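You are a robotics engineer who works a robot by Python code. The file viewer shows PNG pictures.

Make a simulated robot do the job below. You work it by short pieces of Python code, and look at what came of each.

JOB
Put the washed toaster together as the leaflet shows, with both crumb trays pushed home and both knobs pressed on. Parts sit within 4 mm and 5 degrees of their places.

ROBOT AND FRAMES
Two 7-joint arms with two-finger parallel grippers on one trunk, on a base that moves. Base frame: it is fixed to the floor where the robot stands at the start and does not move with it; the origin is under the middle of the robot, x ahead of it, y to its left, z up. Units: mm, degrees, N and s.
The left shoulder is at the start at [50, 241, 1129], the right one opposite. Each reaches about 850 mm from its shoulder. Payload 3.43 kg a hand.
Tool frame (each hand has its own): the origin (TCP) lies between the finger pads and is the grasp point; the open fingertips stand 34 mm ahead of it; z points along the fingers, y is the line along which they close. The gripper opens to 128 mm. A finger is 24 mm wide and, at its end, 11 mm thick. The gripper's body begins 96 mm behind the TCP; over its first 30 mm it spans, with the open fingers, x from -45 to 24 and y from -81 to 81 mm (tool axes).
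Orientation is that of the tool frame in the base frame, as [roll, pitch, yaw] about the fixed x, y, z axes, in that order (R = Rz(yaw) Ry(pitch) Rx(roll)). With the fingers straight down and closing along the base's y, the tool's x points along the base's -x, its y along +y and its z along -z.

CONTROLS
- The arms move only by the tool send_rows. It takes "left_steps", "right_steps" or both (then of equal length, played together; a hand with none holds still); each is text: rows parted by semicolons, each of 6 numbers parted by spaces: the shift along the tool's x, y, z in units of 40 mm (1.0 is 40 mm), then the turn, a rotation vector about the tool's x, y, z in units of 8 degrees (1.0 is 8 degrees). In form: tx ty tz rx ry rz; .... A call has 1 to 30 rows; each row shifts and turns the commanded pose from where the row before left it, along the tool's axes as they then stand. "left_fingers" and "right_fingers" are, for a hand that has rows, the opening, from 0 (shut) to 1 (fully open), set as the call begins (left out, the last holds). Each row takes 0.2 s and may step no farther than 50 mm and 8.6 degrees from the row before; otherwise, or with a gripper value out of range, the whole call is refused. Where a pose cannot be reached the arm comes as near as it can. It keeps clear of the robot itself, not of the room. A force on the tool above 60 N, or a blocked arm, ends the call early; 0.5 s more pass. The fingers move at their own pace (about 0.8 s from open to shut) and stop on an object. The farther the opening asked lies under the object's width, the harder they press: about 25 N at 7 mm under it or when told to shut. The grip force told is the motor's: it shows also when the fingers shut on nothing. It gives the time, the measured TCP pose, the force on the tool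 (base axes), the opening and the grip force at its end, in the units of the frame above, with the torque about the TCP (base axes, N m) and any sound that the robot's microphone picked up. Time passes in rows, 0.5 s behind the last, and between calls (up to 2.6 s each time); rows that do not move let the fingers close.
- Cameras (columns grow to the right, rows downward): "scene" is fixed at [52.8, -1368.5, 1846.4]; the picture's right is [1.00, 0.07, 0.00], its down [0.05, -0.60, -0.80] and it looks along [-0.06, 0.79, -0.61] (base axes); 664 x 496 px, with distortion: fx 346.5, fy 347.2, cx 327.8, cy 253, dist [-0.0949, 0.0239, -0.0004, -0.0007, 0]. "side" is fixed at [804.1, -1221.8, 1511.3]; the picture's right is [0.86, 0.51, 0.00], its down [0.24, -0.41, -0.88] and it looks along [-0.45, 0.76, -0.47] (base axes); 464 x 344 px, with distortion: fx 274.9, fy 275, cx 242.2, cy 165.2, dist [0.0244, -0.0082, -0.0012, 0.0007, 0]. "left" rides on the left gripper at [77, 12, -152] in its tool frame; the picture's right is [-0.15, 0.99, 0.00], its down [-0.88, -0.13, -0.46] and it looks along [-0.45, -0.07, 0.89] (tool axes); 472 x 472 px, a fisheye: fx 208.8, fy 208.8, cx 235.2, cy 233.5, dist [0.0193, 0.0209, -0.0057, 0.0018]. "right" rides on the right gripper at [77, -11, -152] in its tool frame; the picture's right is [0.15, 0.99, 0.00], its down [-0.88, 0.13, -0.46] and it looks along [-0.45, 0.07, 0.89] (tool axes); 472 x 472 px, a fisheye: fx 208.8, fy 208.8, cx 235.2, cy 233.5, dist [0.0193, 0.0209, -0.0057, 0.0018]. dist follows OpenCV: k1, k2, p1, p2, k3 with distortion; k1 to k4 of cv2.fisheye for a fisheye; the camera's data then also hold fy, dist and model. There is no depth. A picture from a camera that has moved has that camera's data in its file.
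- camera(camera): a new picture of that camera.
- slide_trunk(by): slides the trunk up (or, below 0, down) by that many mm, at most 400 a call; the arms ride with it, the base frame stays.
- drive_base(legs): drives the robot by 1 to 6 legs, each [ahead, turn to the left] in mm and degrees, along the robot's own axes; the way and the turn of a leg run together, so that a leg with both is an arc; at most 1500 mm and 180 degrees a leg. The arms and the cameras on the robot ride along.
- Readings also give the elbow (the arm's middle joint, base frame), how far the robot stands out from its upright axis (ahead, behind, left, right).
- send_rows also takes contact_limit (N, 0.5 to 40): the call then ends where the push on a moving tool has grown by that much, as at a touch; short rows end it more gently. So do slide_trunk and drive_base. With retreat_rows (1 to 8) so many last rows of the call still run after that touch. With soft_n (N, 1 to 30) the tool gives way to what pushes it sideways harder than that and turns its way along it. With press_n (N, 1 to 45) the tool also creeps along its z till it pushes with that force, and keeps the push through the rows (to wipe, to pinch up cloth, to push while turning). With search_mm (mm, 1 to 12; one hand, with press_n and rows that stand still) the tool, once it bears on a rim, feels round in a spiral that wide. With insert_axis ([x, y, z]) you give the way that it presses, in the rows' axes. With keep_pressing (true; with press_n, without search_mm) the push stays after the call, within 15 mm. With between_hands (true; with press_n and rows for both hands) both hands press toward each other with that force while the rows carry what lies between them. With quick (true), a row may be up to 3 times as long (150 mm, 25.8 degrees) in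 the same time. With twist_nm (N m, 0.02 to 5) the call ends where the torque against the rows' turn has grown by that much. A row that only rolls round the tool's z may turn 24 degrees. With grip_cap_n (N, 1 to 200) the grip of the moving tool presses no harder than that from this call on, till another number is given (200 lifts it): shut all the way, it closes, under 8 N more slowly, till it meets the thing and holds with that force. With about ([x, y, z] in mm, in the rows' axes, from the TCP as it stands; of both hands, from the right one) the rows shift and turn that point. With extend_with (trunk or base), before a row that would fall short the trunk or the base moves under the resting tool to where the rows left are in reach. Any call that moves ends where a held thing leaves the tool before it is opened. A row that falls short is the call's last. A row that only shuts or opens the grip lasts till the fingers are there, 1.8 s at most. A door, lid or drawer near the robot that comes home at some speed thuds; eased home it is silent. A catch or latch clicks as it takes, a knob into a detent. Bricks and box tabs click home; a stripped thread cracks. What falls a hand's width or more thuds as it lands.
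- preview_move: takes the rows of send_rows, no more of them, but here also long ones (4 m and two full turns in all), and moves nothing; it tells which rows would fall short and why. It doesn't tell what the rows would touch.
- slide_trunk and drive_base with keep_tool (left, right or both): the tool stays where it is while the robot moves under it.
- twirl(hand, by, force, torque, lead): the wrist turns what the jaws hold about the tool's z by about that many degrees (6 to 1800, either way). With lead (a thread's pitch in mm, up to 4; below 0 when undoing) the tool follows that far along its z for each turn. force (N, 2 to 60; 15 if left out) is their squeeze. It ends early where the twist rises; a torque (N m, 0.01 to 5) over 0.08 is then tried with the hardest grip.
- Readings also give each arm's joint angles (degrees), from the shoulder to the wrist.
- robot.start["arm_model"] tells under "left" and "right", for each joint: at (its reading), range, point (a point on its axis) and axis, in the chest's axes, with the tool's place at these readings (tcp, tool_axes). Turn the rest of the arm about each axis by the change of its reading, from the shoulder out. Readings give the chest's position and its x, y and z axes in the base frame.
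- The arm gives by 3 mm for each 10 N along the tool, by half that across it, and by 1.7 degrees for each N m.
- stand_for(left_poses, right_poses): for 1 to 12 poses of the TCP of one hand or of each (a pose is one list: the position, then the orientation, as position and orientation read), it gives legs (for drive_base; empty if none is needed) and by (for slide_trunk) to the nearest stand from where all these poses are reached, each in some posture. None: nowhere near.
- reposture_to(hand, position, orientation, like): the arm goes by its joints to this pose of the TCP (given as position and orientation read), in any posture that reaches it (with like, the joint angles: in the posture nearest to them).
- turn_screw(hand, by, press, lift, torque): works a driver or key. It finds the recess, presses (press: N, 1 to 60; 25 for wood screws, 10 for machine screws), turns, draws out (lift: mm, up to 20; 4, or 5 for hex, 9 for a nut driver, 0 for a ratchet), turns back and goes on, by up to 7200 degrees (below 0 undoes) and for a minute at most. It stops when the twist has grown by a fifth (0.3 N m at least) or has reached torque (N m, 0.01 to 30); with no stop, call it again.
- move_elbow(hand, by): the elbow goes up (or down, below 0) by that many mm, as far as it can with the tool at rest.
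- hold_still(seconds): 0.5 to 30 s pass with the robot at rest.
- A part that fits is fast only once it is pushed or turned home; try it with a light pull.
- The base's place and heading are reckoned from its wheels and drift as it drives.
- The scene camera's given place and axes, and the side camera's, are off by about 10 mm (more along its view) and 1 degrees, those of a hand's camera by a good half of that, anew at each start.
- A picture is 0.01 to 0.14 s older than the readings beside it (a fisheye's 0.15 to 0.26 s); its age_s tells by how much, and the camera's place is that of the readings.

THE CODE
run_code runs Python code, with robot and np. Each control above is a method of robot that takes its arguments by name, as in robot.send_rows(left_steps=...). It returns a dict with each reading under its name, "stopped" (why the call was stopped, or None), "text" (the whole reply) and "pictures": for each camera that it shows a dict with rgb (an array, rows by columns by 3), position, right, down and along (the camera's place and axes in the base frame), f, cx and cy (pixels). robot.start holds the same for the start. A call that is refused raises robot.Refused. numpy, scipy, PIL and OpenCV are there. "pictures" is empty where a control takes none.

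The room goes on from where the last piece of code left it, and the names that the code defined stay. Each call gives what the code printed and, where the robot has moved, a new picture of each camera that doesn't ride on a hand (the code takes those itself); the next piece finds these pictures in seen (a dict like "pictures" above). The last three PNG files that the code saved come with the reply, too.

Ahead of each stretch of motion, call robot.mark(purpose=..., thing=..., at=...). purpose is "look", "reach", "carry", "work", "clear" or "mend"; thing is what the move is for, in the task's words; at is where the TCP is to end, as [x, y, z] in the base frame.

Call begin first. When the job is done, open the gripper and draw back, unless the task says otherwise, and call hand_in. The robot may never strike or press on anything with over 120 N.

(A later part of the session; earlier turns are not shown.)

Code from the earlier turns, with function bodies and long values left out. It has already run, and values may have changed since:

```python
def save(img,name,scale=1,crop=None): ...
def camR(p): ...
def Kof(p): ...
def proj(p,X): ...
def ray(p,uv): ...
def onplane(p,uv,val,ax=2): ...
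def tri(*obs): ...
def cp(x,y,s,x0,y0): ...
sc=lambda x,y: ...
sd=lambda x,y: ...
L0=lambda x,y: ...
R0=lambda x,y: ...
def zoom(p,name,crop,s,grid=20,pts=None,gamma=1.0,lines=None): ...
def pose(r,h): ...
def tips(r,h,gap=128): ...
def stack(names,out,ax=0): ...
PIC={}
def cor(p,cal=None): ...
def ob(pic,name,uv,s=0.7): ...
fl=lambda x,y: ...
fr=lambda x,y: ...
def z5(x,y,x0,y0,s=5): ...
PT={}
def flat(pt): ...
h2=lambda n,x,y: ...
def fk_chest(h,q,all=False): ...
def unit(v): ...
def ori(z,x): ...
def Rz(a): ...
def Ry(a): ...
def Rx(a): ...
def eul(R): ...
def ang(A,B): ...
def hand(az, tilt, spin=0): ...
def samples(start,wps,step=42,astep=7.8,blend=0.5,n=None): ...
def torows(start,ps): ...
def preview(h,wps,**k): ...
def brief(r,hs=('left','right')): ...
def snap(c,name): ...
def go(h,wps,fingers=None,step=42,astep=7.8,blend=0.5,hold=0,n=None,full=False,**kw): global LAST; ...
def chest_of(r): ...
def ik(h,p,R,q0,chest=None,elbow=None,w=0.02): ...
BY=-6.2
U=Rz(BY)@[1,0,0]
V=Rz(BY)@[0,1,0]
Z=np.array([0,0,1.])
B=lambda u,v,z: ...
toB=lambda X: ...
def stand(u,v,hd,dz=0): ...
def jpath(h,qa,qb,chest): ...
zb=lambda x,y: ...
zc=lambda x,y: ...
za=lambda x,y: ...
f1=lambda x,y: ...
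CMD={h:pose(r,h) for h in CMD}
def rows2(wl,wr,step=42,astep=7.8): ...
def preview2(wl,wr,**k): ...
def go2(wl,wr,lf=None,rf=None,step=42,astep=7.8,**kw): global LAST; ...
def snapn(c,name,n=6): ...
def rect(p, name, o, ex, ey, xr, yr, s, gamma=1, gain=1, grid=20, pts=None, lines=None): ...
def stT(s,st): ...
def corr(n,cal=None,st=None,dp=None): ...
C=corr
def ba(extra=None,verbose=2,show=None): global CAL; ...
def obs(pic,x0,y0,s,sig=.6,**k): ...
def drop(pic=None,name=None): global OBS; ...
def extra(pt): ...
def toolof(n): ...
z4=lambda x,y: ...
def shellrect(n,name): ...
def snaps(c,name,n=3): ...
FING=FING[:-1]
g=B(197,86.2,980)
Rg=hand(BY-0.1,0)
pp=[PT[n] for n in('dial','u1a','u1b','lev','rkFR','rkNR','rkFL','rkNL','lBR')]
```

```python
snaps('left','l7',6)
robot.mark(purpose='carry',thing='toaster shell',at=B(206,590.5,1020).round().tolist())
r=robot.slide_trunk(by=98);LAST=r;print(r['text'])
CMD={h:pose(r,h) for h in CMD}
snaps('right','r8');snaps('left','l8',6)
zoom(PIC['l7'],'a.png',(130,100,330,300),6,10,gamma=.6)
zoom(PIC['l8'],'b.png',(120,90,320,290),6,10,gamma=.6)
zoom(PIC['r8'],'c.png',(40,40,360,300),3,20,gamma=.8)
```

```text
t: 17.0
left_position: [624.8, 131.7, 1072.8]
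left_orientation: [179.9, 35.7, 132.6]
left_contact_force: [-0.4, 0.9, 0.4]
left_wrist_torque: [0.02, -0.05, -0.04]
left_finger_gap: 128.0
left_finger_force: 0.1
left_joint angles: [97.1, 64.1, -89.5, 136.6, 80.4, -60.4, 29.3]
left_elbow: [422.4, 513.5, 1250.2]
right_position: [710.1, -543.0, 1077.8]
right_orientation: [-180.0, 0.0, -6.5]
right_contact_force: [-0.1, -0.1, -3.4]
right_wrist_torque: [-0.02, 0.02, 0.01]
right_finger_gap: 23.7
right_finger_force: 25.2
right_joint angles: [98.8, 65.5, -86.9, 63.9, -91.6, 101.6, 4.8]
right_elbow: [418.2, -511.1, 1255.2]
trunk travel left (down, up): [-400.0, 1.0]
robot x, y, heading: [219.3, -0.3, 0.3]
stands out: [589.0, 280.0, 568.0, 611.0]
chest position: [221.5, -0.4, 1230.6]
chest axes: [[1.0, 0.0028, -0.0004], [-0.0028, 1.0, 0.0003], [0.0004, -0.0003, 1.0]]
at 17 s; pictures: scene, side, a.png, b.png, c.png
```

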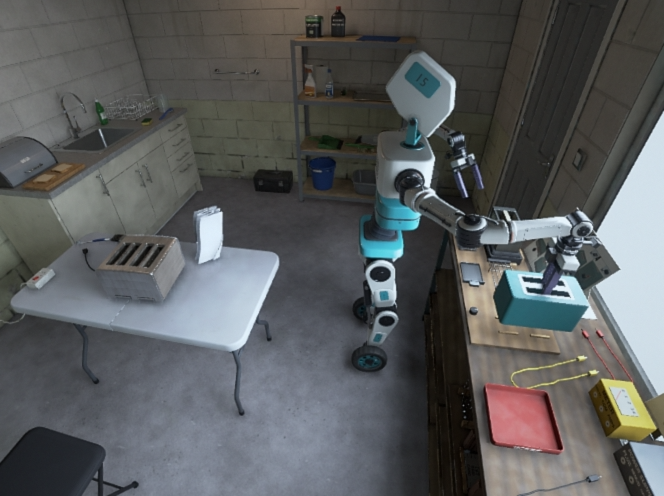

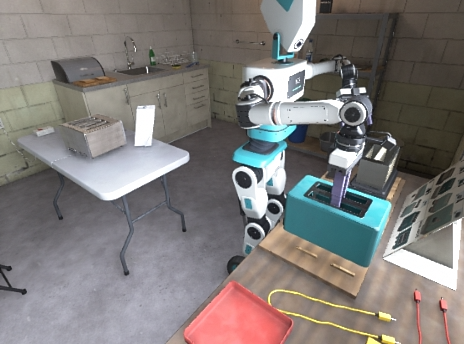

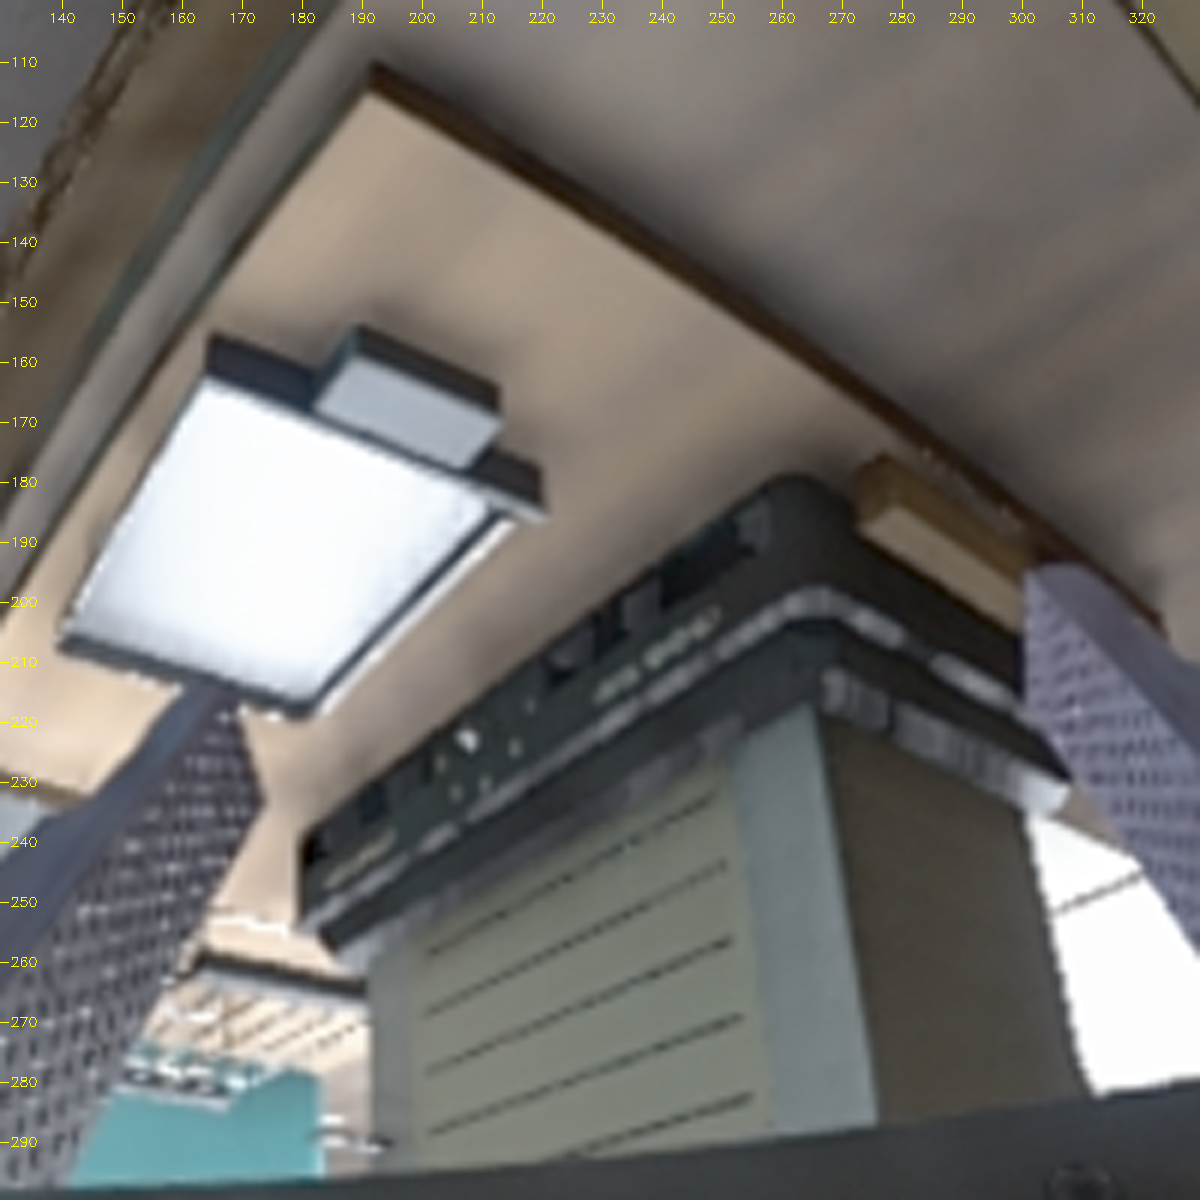

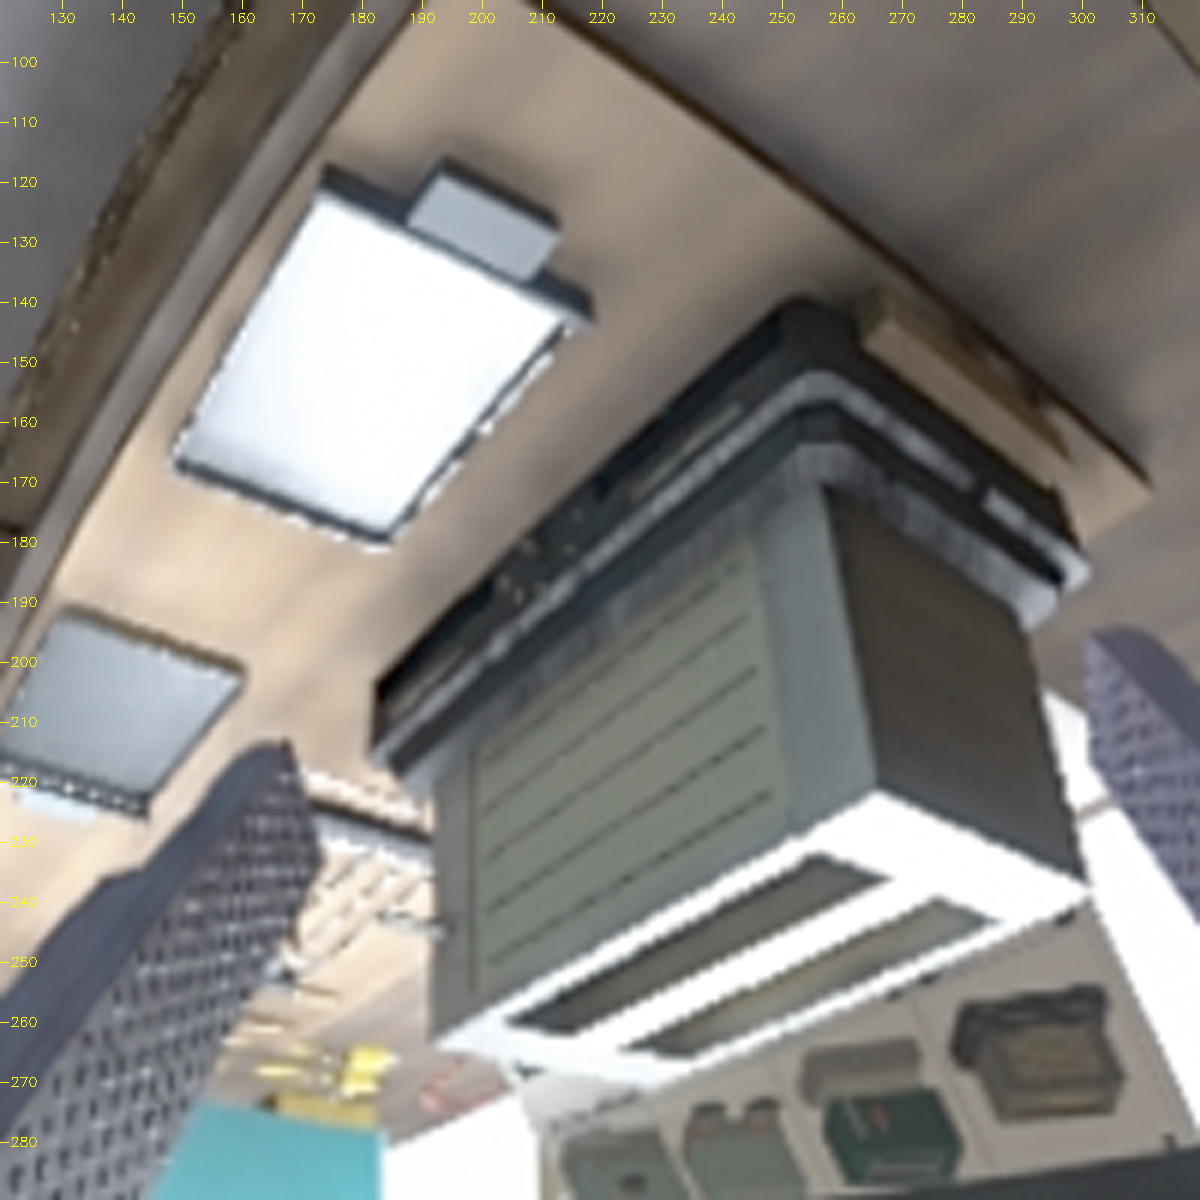

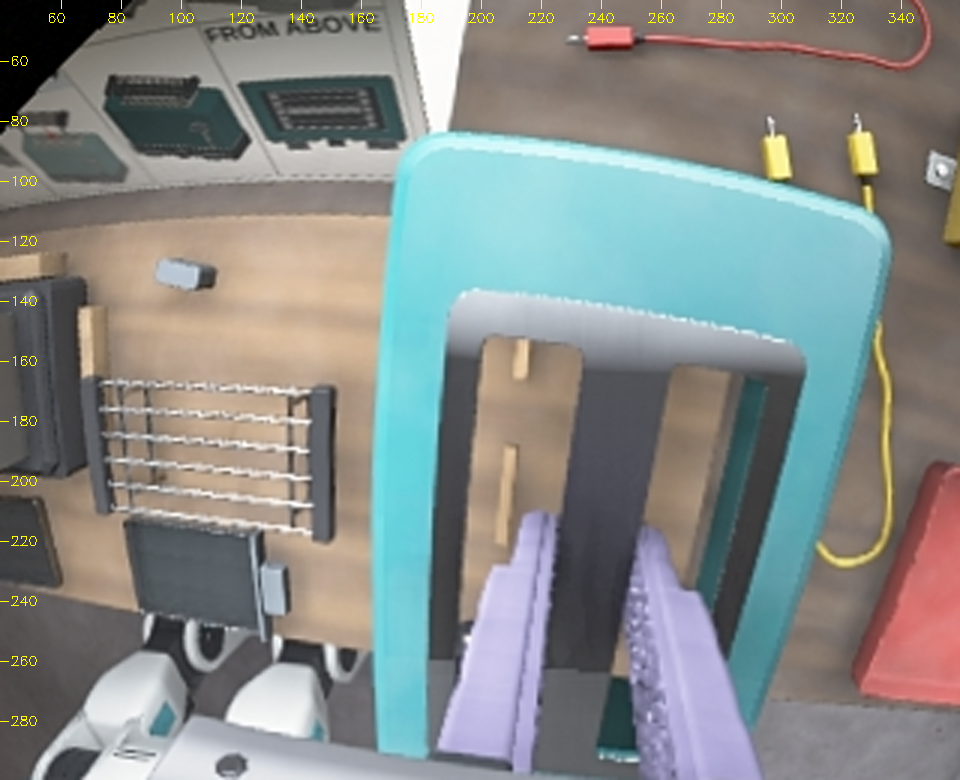

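```python
drop('l3')
obs('l7',130,100,6,bNL=(374,93),u2a=(354,358),u2b=(501,425),shaft=(462,735),stem=(312,1133),hNL=(808,705),w1L=(718,789),w2L=(726,863),w3L=(733,937),w4L=(742,1015),w5L=(754,1096),w1R=(424,956),w2R=(426,1014),w3R=(428,1073),w4R=(428,1133))
obs('l8',120,90,6,cNL=(877,792),cFL=(1092,890),cNR=(437,1045),kNL=(820,852),dNL=(895,879),dFL=(940,897),kFL=(1004,920),kNR=(503,1022),dNR=(577,1036),dFR=(617,1047),kFR=(688,1059),u2a=(443,174),u2b=(561,234),stem=(382,915),hNL=(820,485),w1L=(742,563),w2L=(750,614),w3L=(758,668),w4L=(767,727),w5L=(775,791),w1R=(482,760),w2R=(483,810),w3R=(484,862),w4R=(486,912))
obs('r8',40,40,3,1.0,lev=(175,272),u1b=(285,565),u1a=(287,612))
obs('r8',40,40,3,1.3,rkFR=(322,386),rkNR=(321,538),rkNL=(103,512),rkFL=(87,377))
ba(extra,2)
rect(C('l8'),'a.png',B(0,0,1004),V,U,(720,460),(130,280),5,grid=10,gamma=1.3)
```

```text
scene [ -2.01  -0.01 -21.71  -1.88  -0.24   0.34]
side [ 3.02 -2.7   1.78 -0.52 -0.36 -0.03]
left [ 1.65  0.82  3.09 -0.31 -0.28 -0.35]
right [-1.28 -4.86 -8.98  0.28  0.09 -0.23]
{0: [-2.29, 0.77, -0.45, 0.13], 1: [0.0, 0.0, 0.0, 0.0]}
{'l2': [-0.1, -0.05, -0.08, 0.04, 0.09, -0.05], 'l3': [0.17, 0.19, 0.07, -0.04, 0.03, 0.16], 'left0': [-0.04, -0.02, 0.0, -0.01, 0.02, -0.03], 'r1': [-0.23, 0.03, 0.1, -0.05, -0.02, 0.06], 'r2': [-0.11, -0.12, 0.01, -0.02, 0.01, 0.03], 'r3': [0.2, -0.07, -0.15, -0.04, 0.04, -0.01], 'right0': [-0.03, 0.13, -0.01, 0.07, 0.02, -0.02], 'r5': [0.11, 0.01, 0.07, 0.01, -0.04, -0.0], 'l7': [0.03, 0.86, -0.3, 0.03, 0.05, 0.06], 'l8': [-0.04, -0.85, 0.43, -0.16, -0.1, -0.07], 'r8': [-0.05, 0.22, 0.18, 0.1, 0.04, -0.01]}
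{'bFR': [316.8, 2.3, 835.6], 'bNL': [-1.9, 735.8, 835.4], 'bNR': [0.7, -0.4, 835.6], 'cFL': [256.8, 694.4, 1003.9], 'cFR': [257.7, 486.3, 1004.2], 'cNL': [154.5, 694.0, 1003.9], 'cNR': [156.2, 485.9, 1004.1], 'dFL': [214.8, 665.5, 1004.1], 'dFR': [215.5, 515.4, 1004.1], 'dNL': [196.3, 665.4, 1004.0], 'dNR': [197.2, 515.0, 1003.9], 'dial': [26.3, 149.3, 852.8], 'hNL': [159.6, 689.6, 893.4], 'kFL': [248.9, 665.9, 1004.0], 'kFR': [250.4, 515.6, 1004.0], 'kNL': [163.5, 665.4, 1004.1], 'kNR': [164.1, 515.5, 1004.0], 'lBR': [341.8, 202.6, 825.1], 'lTL': [489.2, 620.0, 1083.5], 'lTR': [488.4, 202.7, 1083.8], 'lev': [277.2, 368.0, 859.8], 'rkFL': [211.7, 426.4, 889.5], 'rkFR': [212.7, 244.1, 889.5], 'rkNL': [113.9, 423.7, 889.5], 'rkNR': [114.9, 244.6, 889.5], 'sFL': [301.7, 192.0, 964.2], 'sFR': [301.6, 58.5, 963.9], 'sNL': [59.5, 193.5, 963.6], 'sNR': [58.6, 59.6, 965.2], 'sa': [248.9, 165.2, 969.8], 'sb': [249.0, 139.2, 969.9], 'sc': [248.4, 113.9, 969.8], 'sd': [248.6, 89.5, 969.7], 'se': [110.8, 166.4, 969.8], 'sf': [110.1, 140.9, 969.8], 'sg': [110.6, 114.0, 969.8], 'sh': [110.7, 87.9, 969.8], 'shaft': [124.4, 589.3, 864.8], 'stem': [126.1, 500.3, 967.2], 't1a': [4.3, 441.8, 845.2], 't1b': [88.2, 442.0, 847.9], 't2a': [10.2, 538.3, 843.4], 't2b': [95.1, 543.6, 846.8], 'u1a': [29.5, 294.2, 851.5], 'u1b': [69.6, 293.4, 851.2], 'u2a': [26.2, 687.9, 851.4], 'u2b': [64.1, 689.9, 851.5], 'w1L': [156.3, 658.5, 904.7], 'w1R': [150.1, 528.1, 910.1], 'w2L': [153.5, 660.9, 927.5], 'w2R': [152.6, 525.0, 928.8], 'w3L': [152.7, 661.4, 947.7], 'w3R': [155.3, 521.4, 947.4], 'w4L': [152.7, 661.4, 967.7], 'w4R': [154.6, 522.4, 967.5], 'w5L': [153.6, 661.1, 987.5]}
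l2 []
l7 []
l8 []
left0 [('t2b', [-0.1, -0.9])]
r1 []
r2 [('lBR', [0.9, -0.5])]
r3 []
r5 [('u1b', [-0.0, 1.1])]
r8 [('u1b', [-0.9, 0.5]), ('rkFL', [-0.8, -0.4])]
right0 [('rkFL', [0.1, -0.8])]
scene0 [('bNL', [-0.6, -1.9]), ('t2b', [0.9, -0.1])]
scene1 []
side0 [('sNL', [1.0, -0.2]), ('cNL', [0.4, -1.6]), ('cFR', [-1.0, 1.5]), ('cNR', [0.2, 1.2])]
side1 []
Fleft [[-0.3, 0.2], [0.2, -0.5], [-0.2, 0.0], [0.6, 0.7]]
Fright [[-0.1, 0.2], [-0.7, 0.1], [-0.0, -0.6], [-0.6, -0.2], [1.4, 0.2], [-0.3, -0.1]]
at 17 s; pictures: a.png
```

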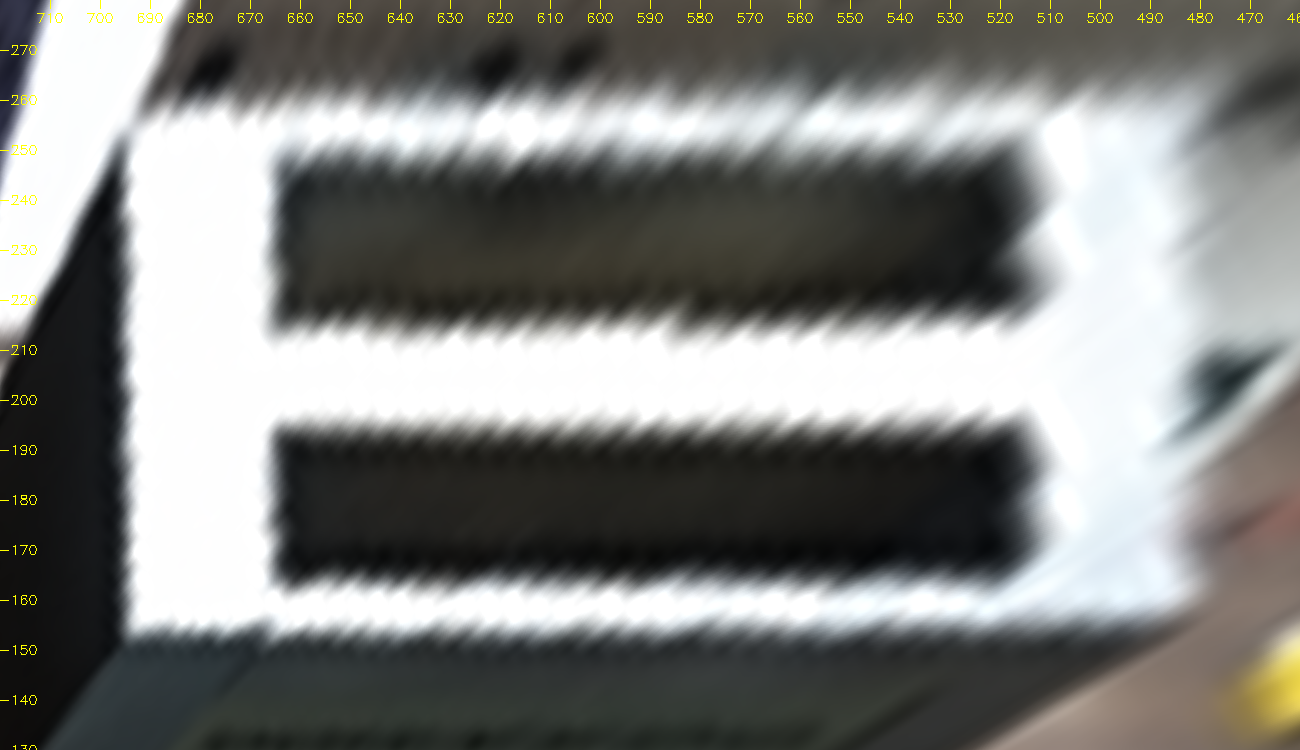

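```python
over=(B(206.2,591.3,1170),hand(BY+90.3,0))
wps=[(B(199,160,1150),hand(BY+14,0)),(B(203,310,1174),hand(BY+45,0)),over]
preview('right',wps,step=35,astep=6)
print(ik('right',*over,np.array([105,4,-77,50,-88,110,-35.])))
```

```text
17 rows: every row is in reach
(array([104.,   4., -77.,  51., -88., 109., -35.]), 0.0, array([ 573., -241., 1307.]))
at 17 s; pictures: scene, side
```

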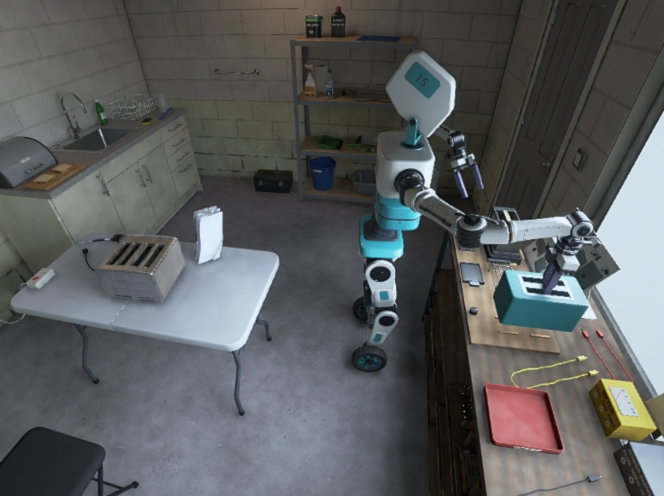

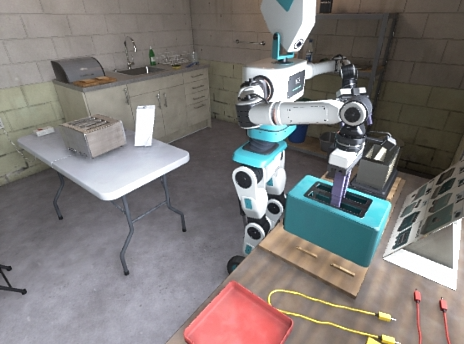

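```python
r=go('right',wps,step=35,astep=6,hold=2)
snaps('right','r9');snaps('left','l9',6);snaps('scene','scene9',1);snaps('side','side9',1)
print(toB(toolof('r9')[0]),eul(toolof('r9')[1]))
zoom(PIC['l9'],'a.png',(120,110,340,310),6,10,gamma=.6)
pp=[PT[n] for n in('cFL','cNL','cFR','cNR','dFL','dNL','dFR','dNR','kFL','kNL','kFR','kNR')]
zoom(PIC['r9'],'b.png',(100,40,400,300),4,20,gamma=.8,pts=proj(C('r9'),pp))
```

```text
t 21.2 stopped: None []
right [770.6, -37.3, 1169.3] [-179.9, -0.2, 84.2] F [0.1, -0.7, -3.8] T [0.0, -0.02, 0.01] gap 23.7 25.2 q [109.6, 4.5, -90.1, 51.2, -75.1, 103.2, -35.6] elbow [564.1, -244.8, 1332.8]
   off cmd [-2.3  2.1 -0.7] 0.25
[ 202.7830939   593.98667599 1170.79985328] [-179.78419826   -0.11833124   84.2036549 ]
at 21 s; pictures: scene, side, a.png, b.png
```

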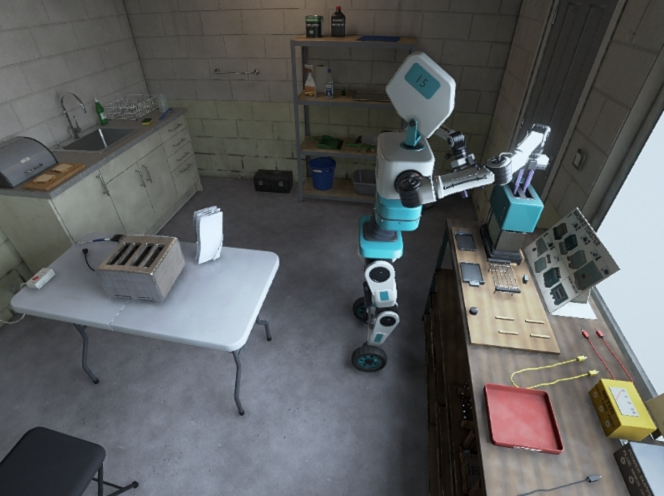

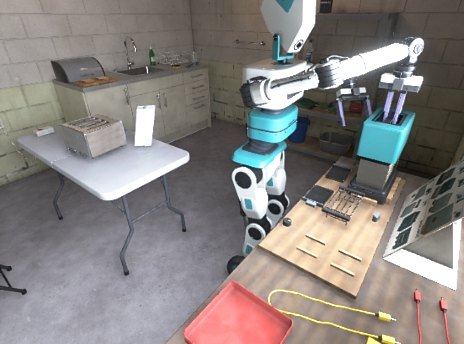

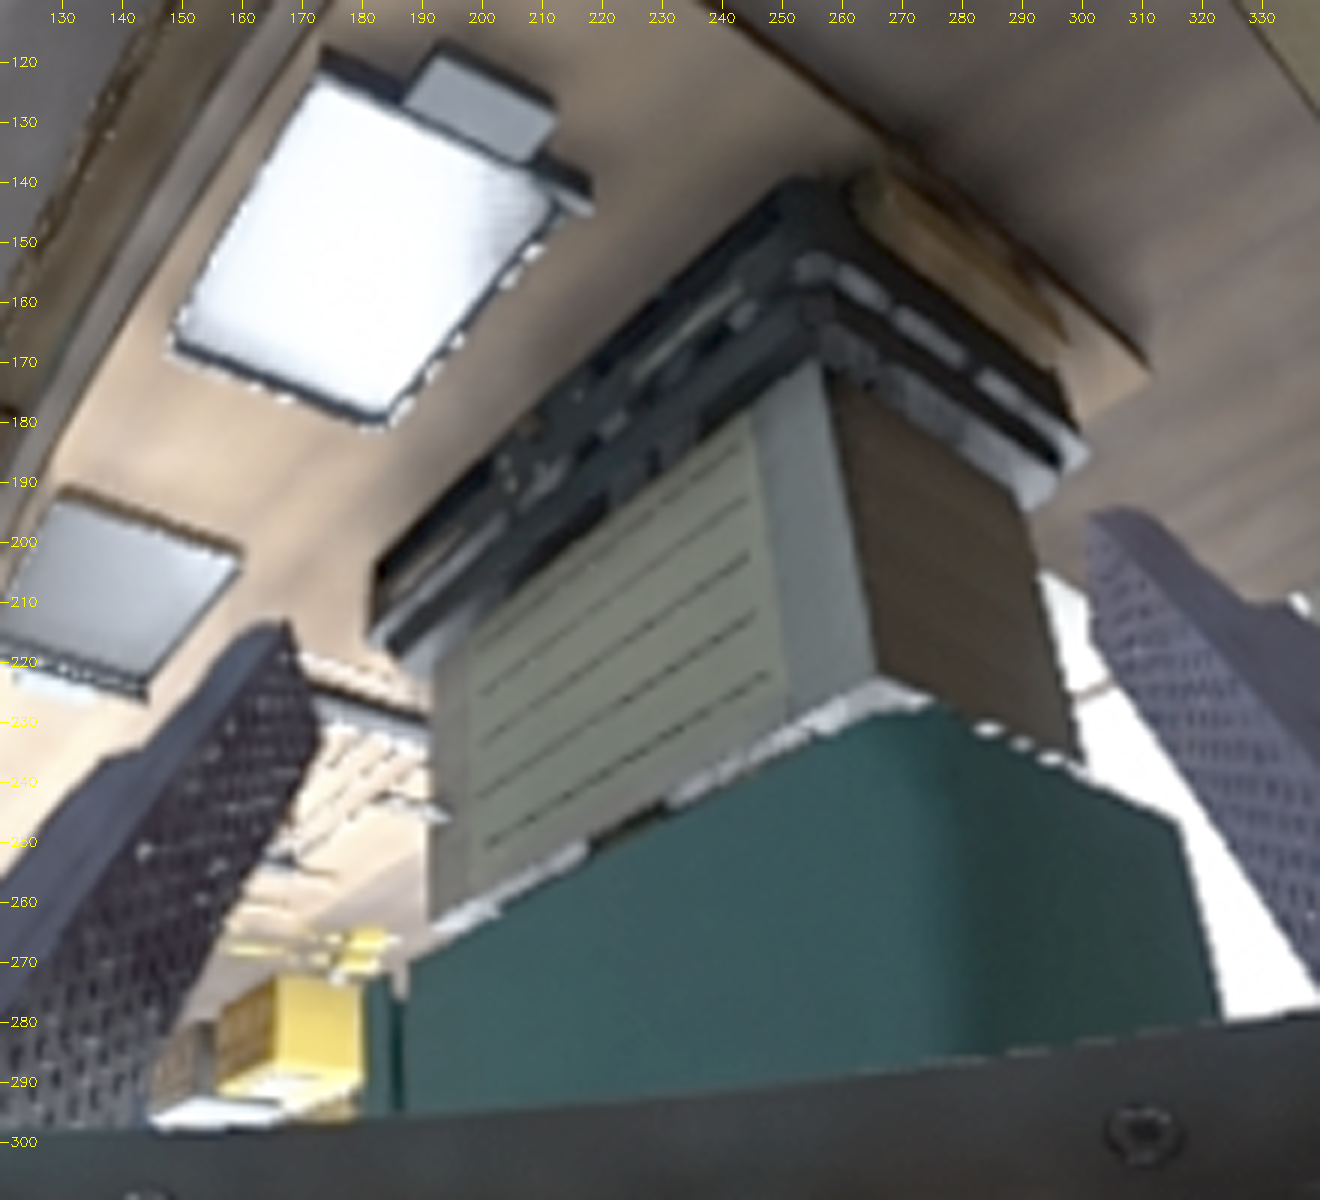

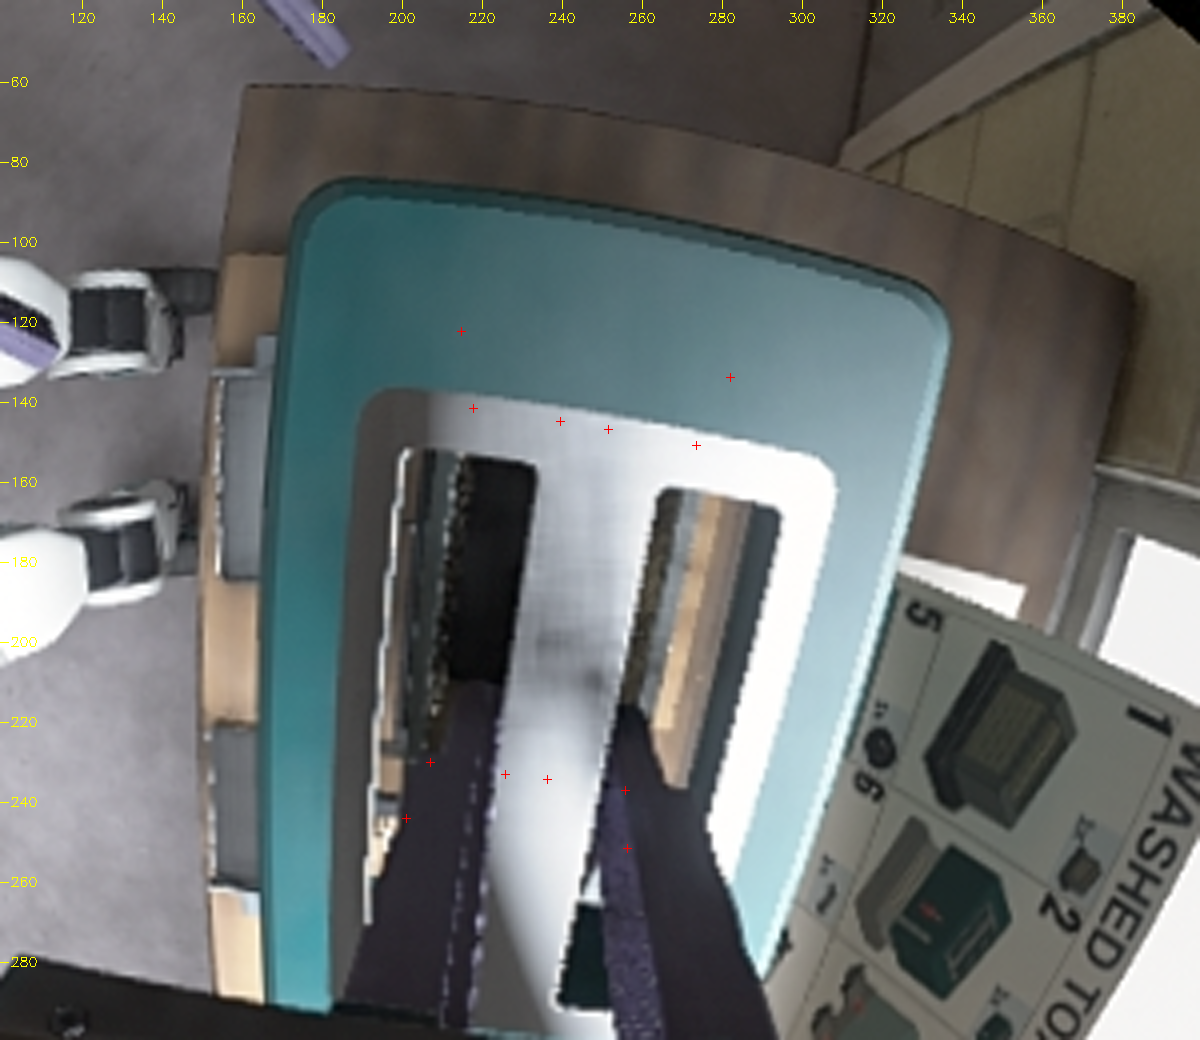

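```python
ch=[[(486,155.6),(694.2,154.8),(694.2,256.8),(486,257.6),(486,155.6)],[(515.5,164),(665.5,163.5),(665.5,249.2),(515.5,250),(515.5,164)]]
rect(C('r9'),'a1.png',B(0,0,1004),V,U,(720,460),(130,280),5,grid=10,gamma=.7,lines=ch)
zt=toolof('r9')[0][2]-10.8
rect(C('r9'),'a2.png',B(0,0,zt),V,U,(720,460),(130,280),5,grid=10,gamma=.8)
stack(['a1.png','a2.png'],'a.png')
print(zt)
rect(C('l9'),'b1.png',B(0,0,zt-134.3),V,U,(740,440),(110,300),4,grid=10,gamma=.7)
rect(C('l9'),'b2.png',B(0,0,1004),V,U,(740,440),(110,300),4,grid=10,gamma=.7,lines=ch)
stack(['b1.png','b2.png'],'b.png')
```

```text
1159.9998532808104
at 21 s; pictures: a.png, b.png
```

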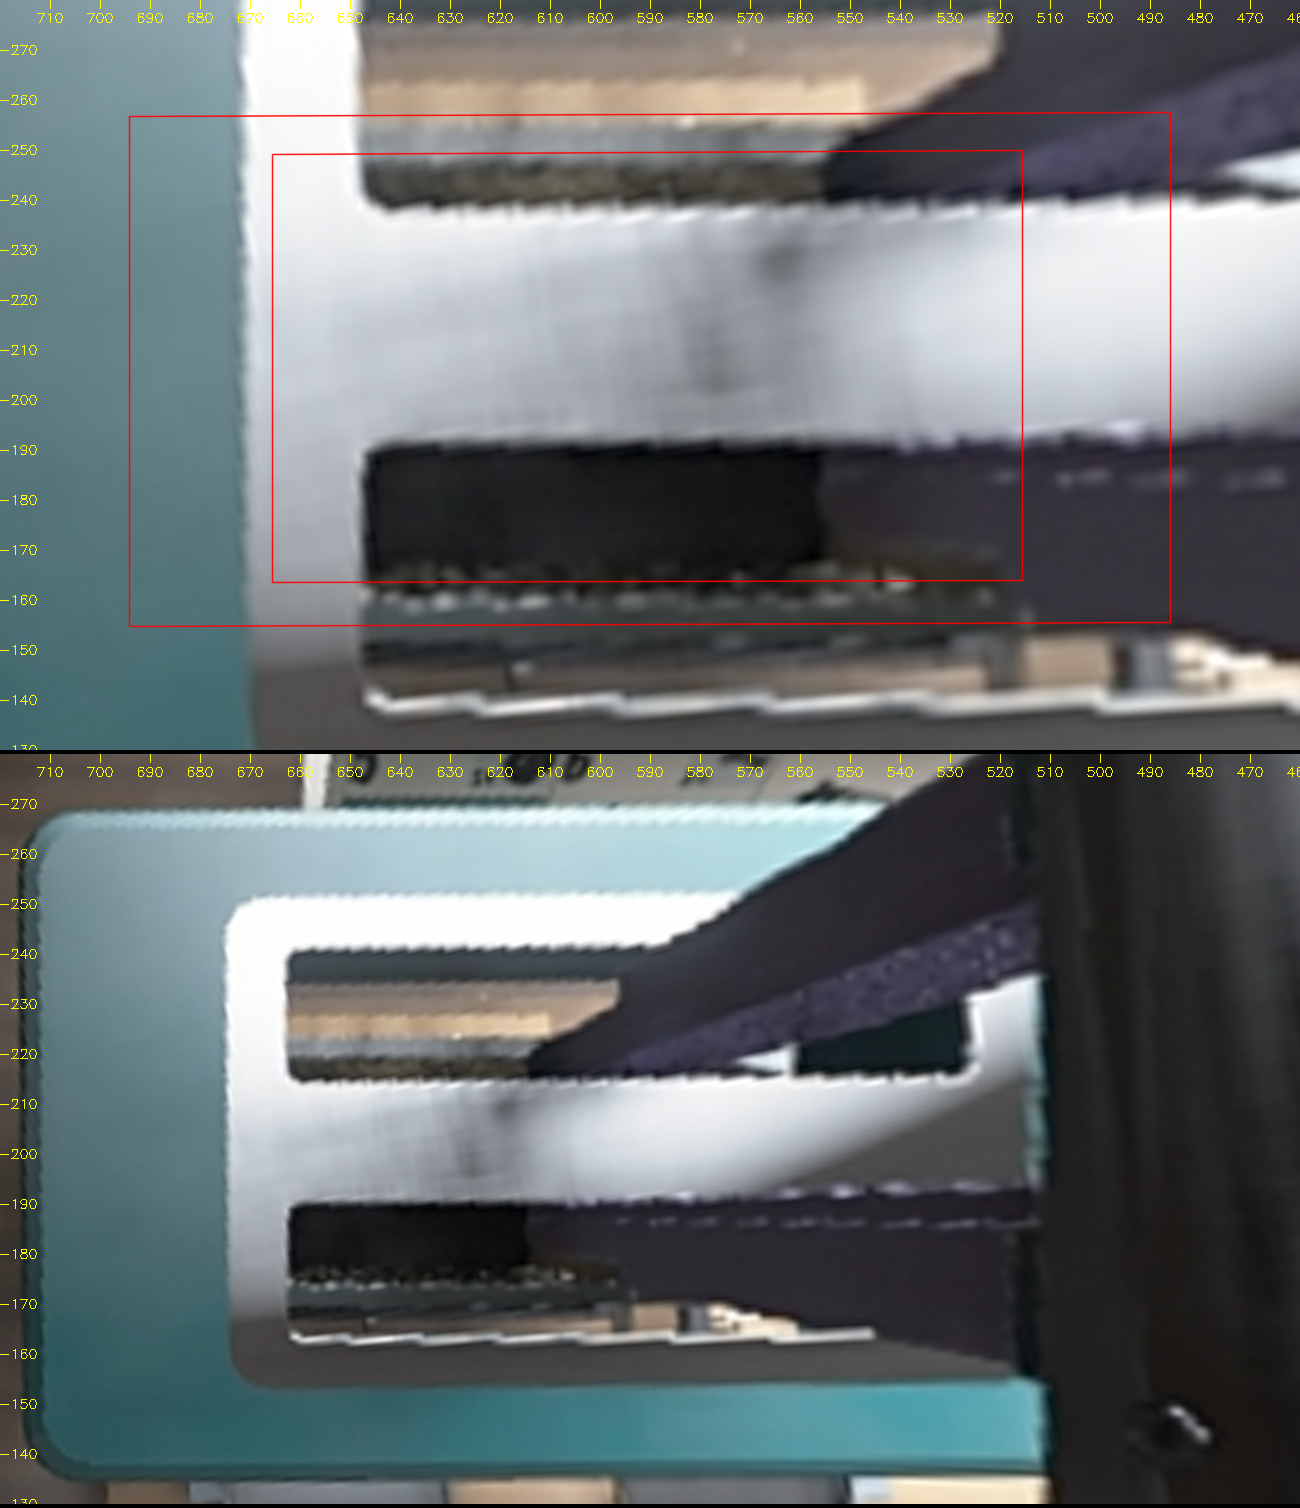

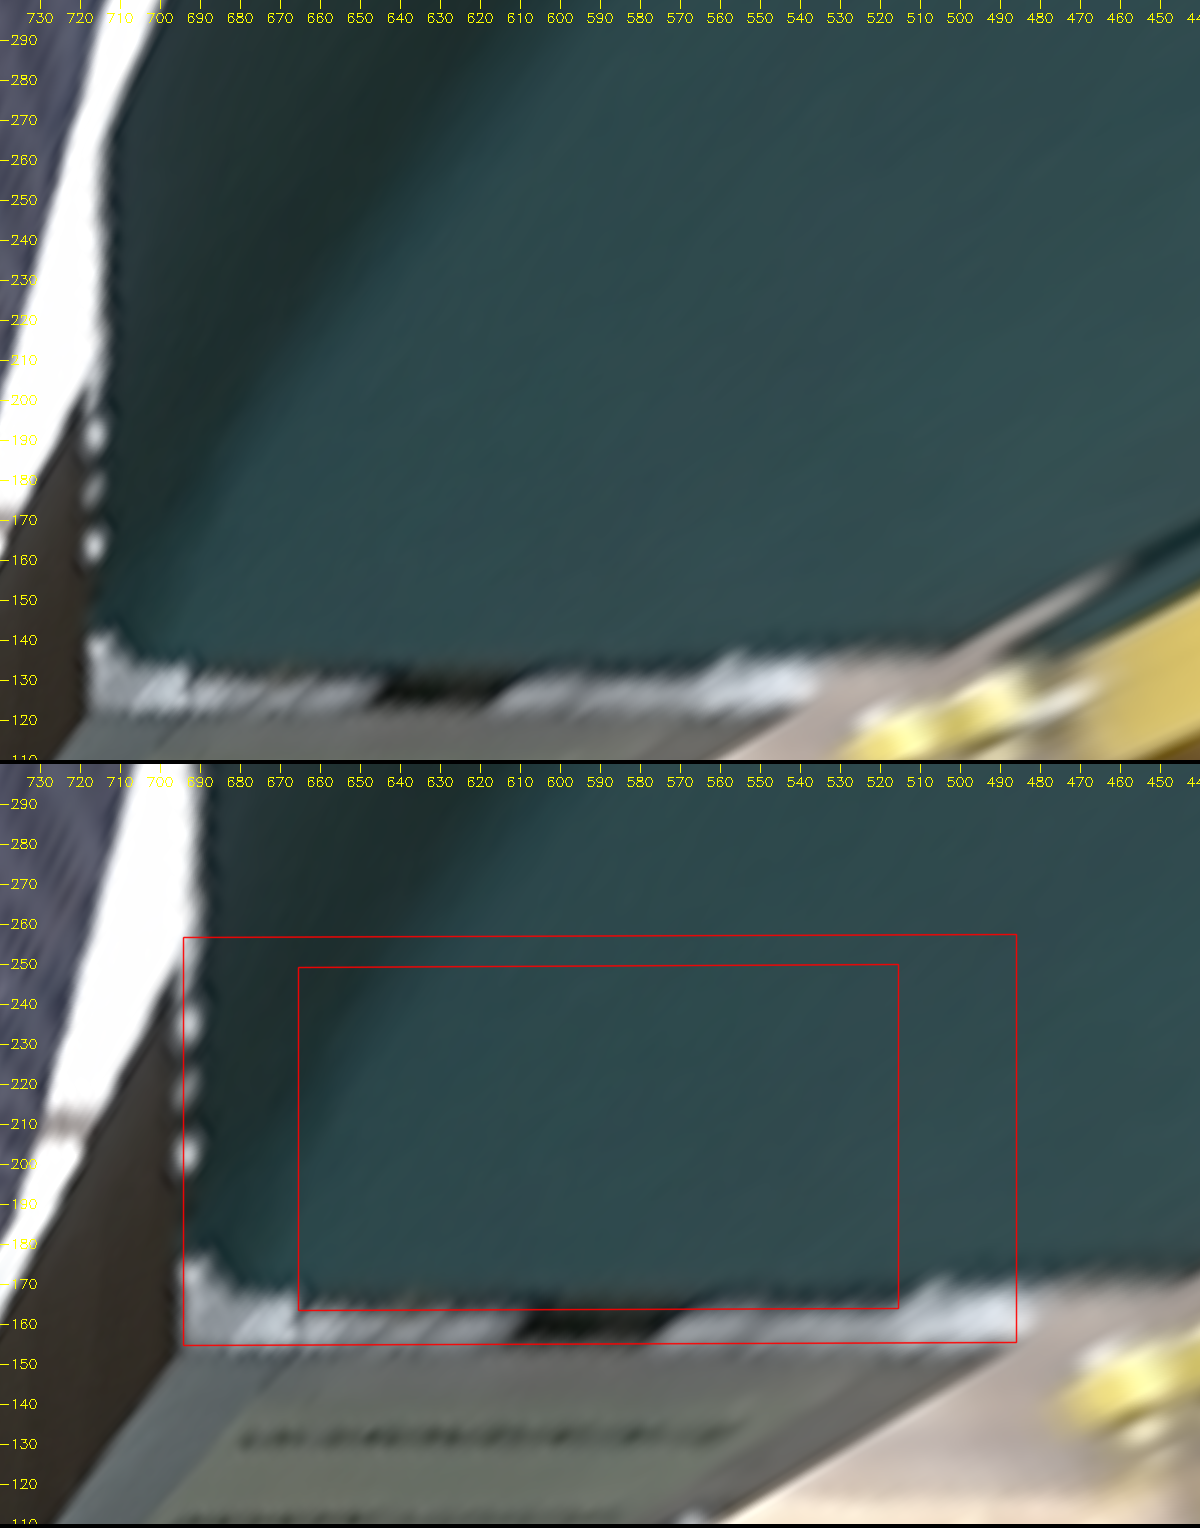

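```python
def rel(h,du=0,dv=0,dz=0,yaw=0):
    p,R=CMD[h];return (p+U*du+V*dv+Z*dz,Rz(yaw)@R)
r=go('right',[rel('right',2.3,-2.3,-15),rel('right',2.3,-2.3,-50,-0.1)],step=18,hold=1)
snaps('right','r10');snaps('left','l10',6)
print(toB(toolof('r10')[0]),eul(toolof('r10')[1]))
zt=toolof('r10')[0][2]-10.8
rect(C('r10'),'a1.png',B(0,0,1004),V,U,(720,460),(130,280),5,grid=10,gamma=.7,lines=ch)
rect(C('r10'),'a2.png',B(0,0,zt),V,U,(720,460),(130,280),5,grid=10,gamma=.8)
stack(['a1.png','a2.png'],'a.png')
zoom(PIC['l10'],'b.png',(165,130,325,290),8,10,gamma=.6)
```

```text
t 22.4 stopped: None []
right [772.9, -39.6, 1119.5] [-179.9, -0.1, 84.2] F [0.7, -0.3, -3.1] T [0.0, 0.0, 0.01] gap 23.7 25.0 q [105.2, 7.3, -91.7, 57.4, -77.1, 98.2, -33.1] elbow [569.5, -257.0, 1308.3]
   off cmd [-2.   2.4 -0.5] 0.25
[ 205.1366013   591.47291003 1120.97246592] [-179.77433468   -0.21251742   84.10611394]
at 22 s; pictures: scene, side, a.png, b.png
```

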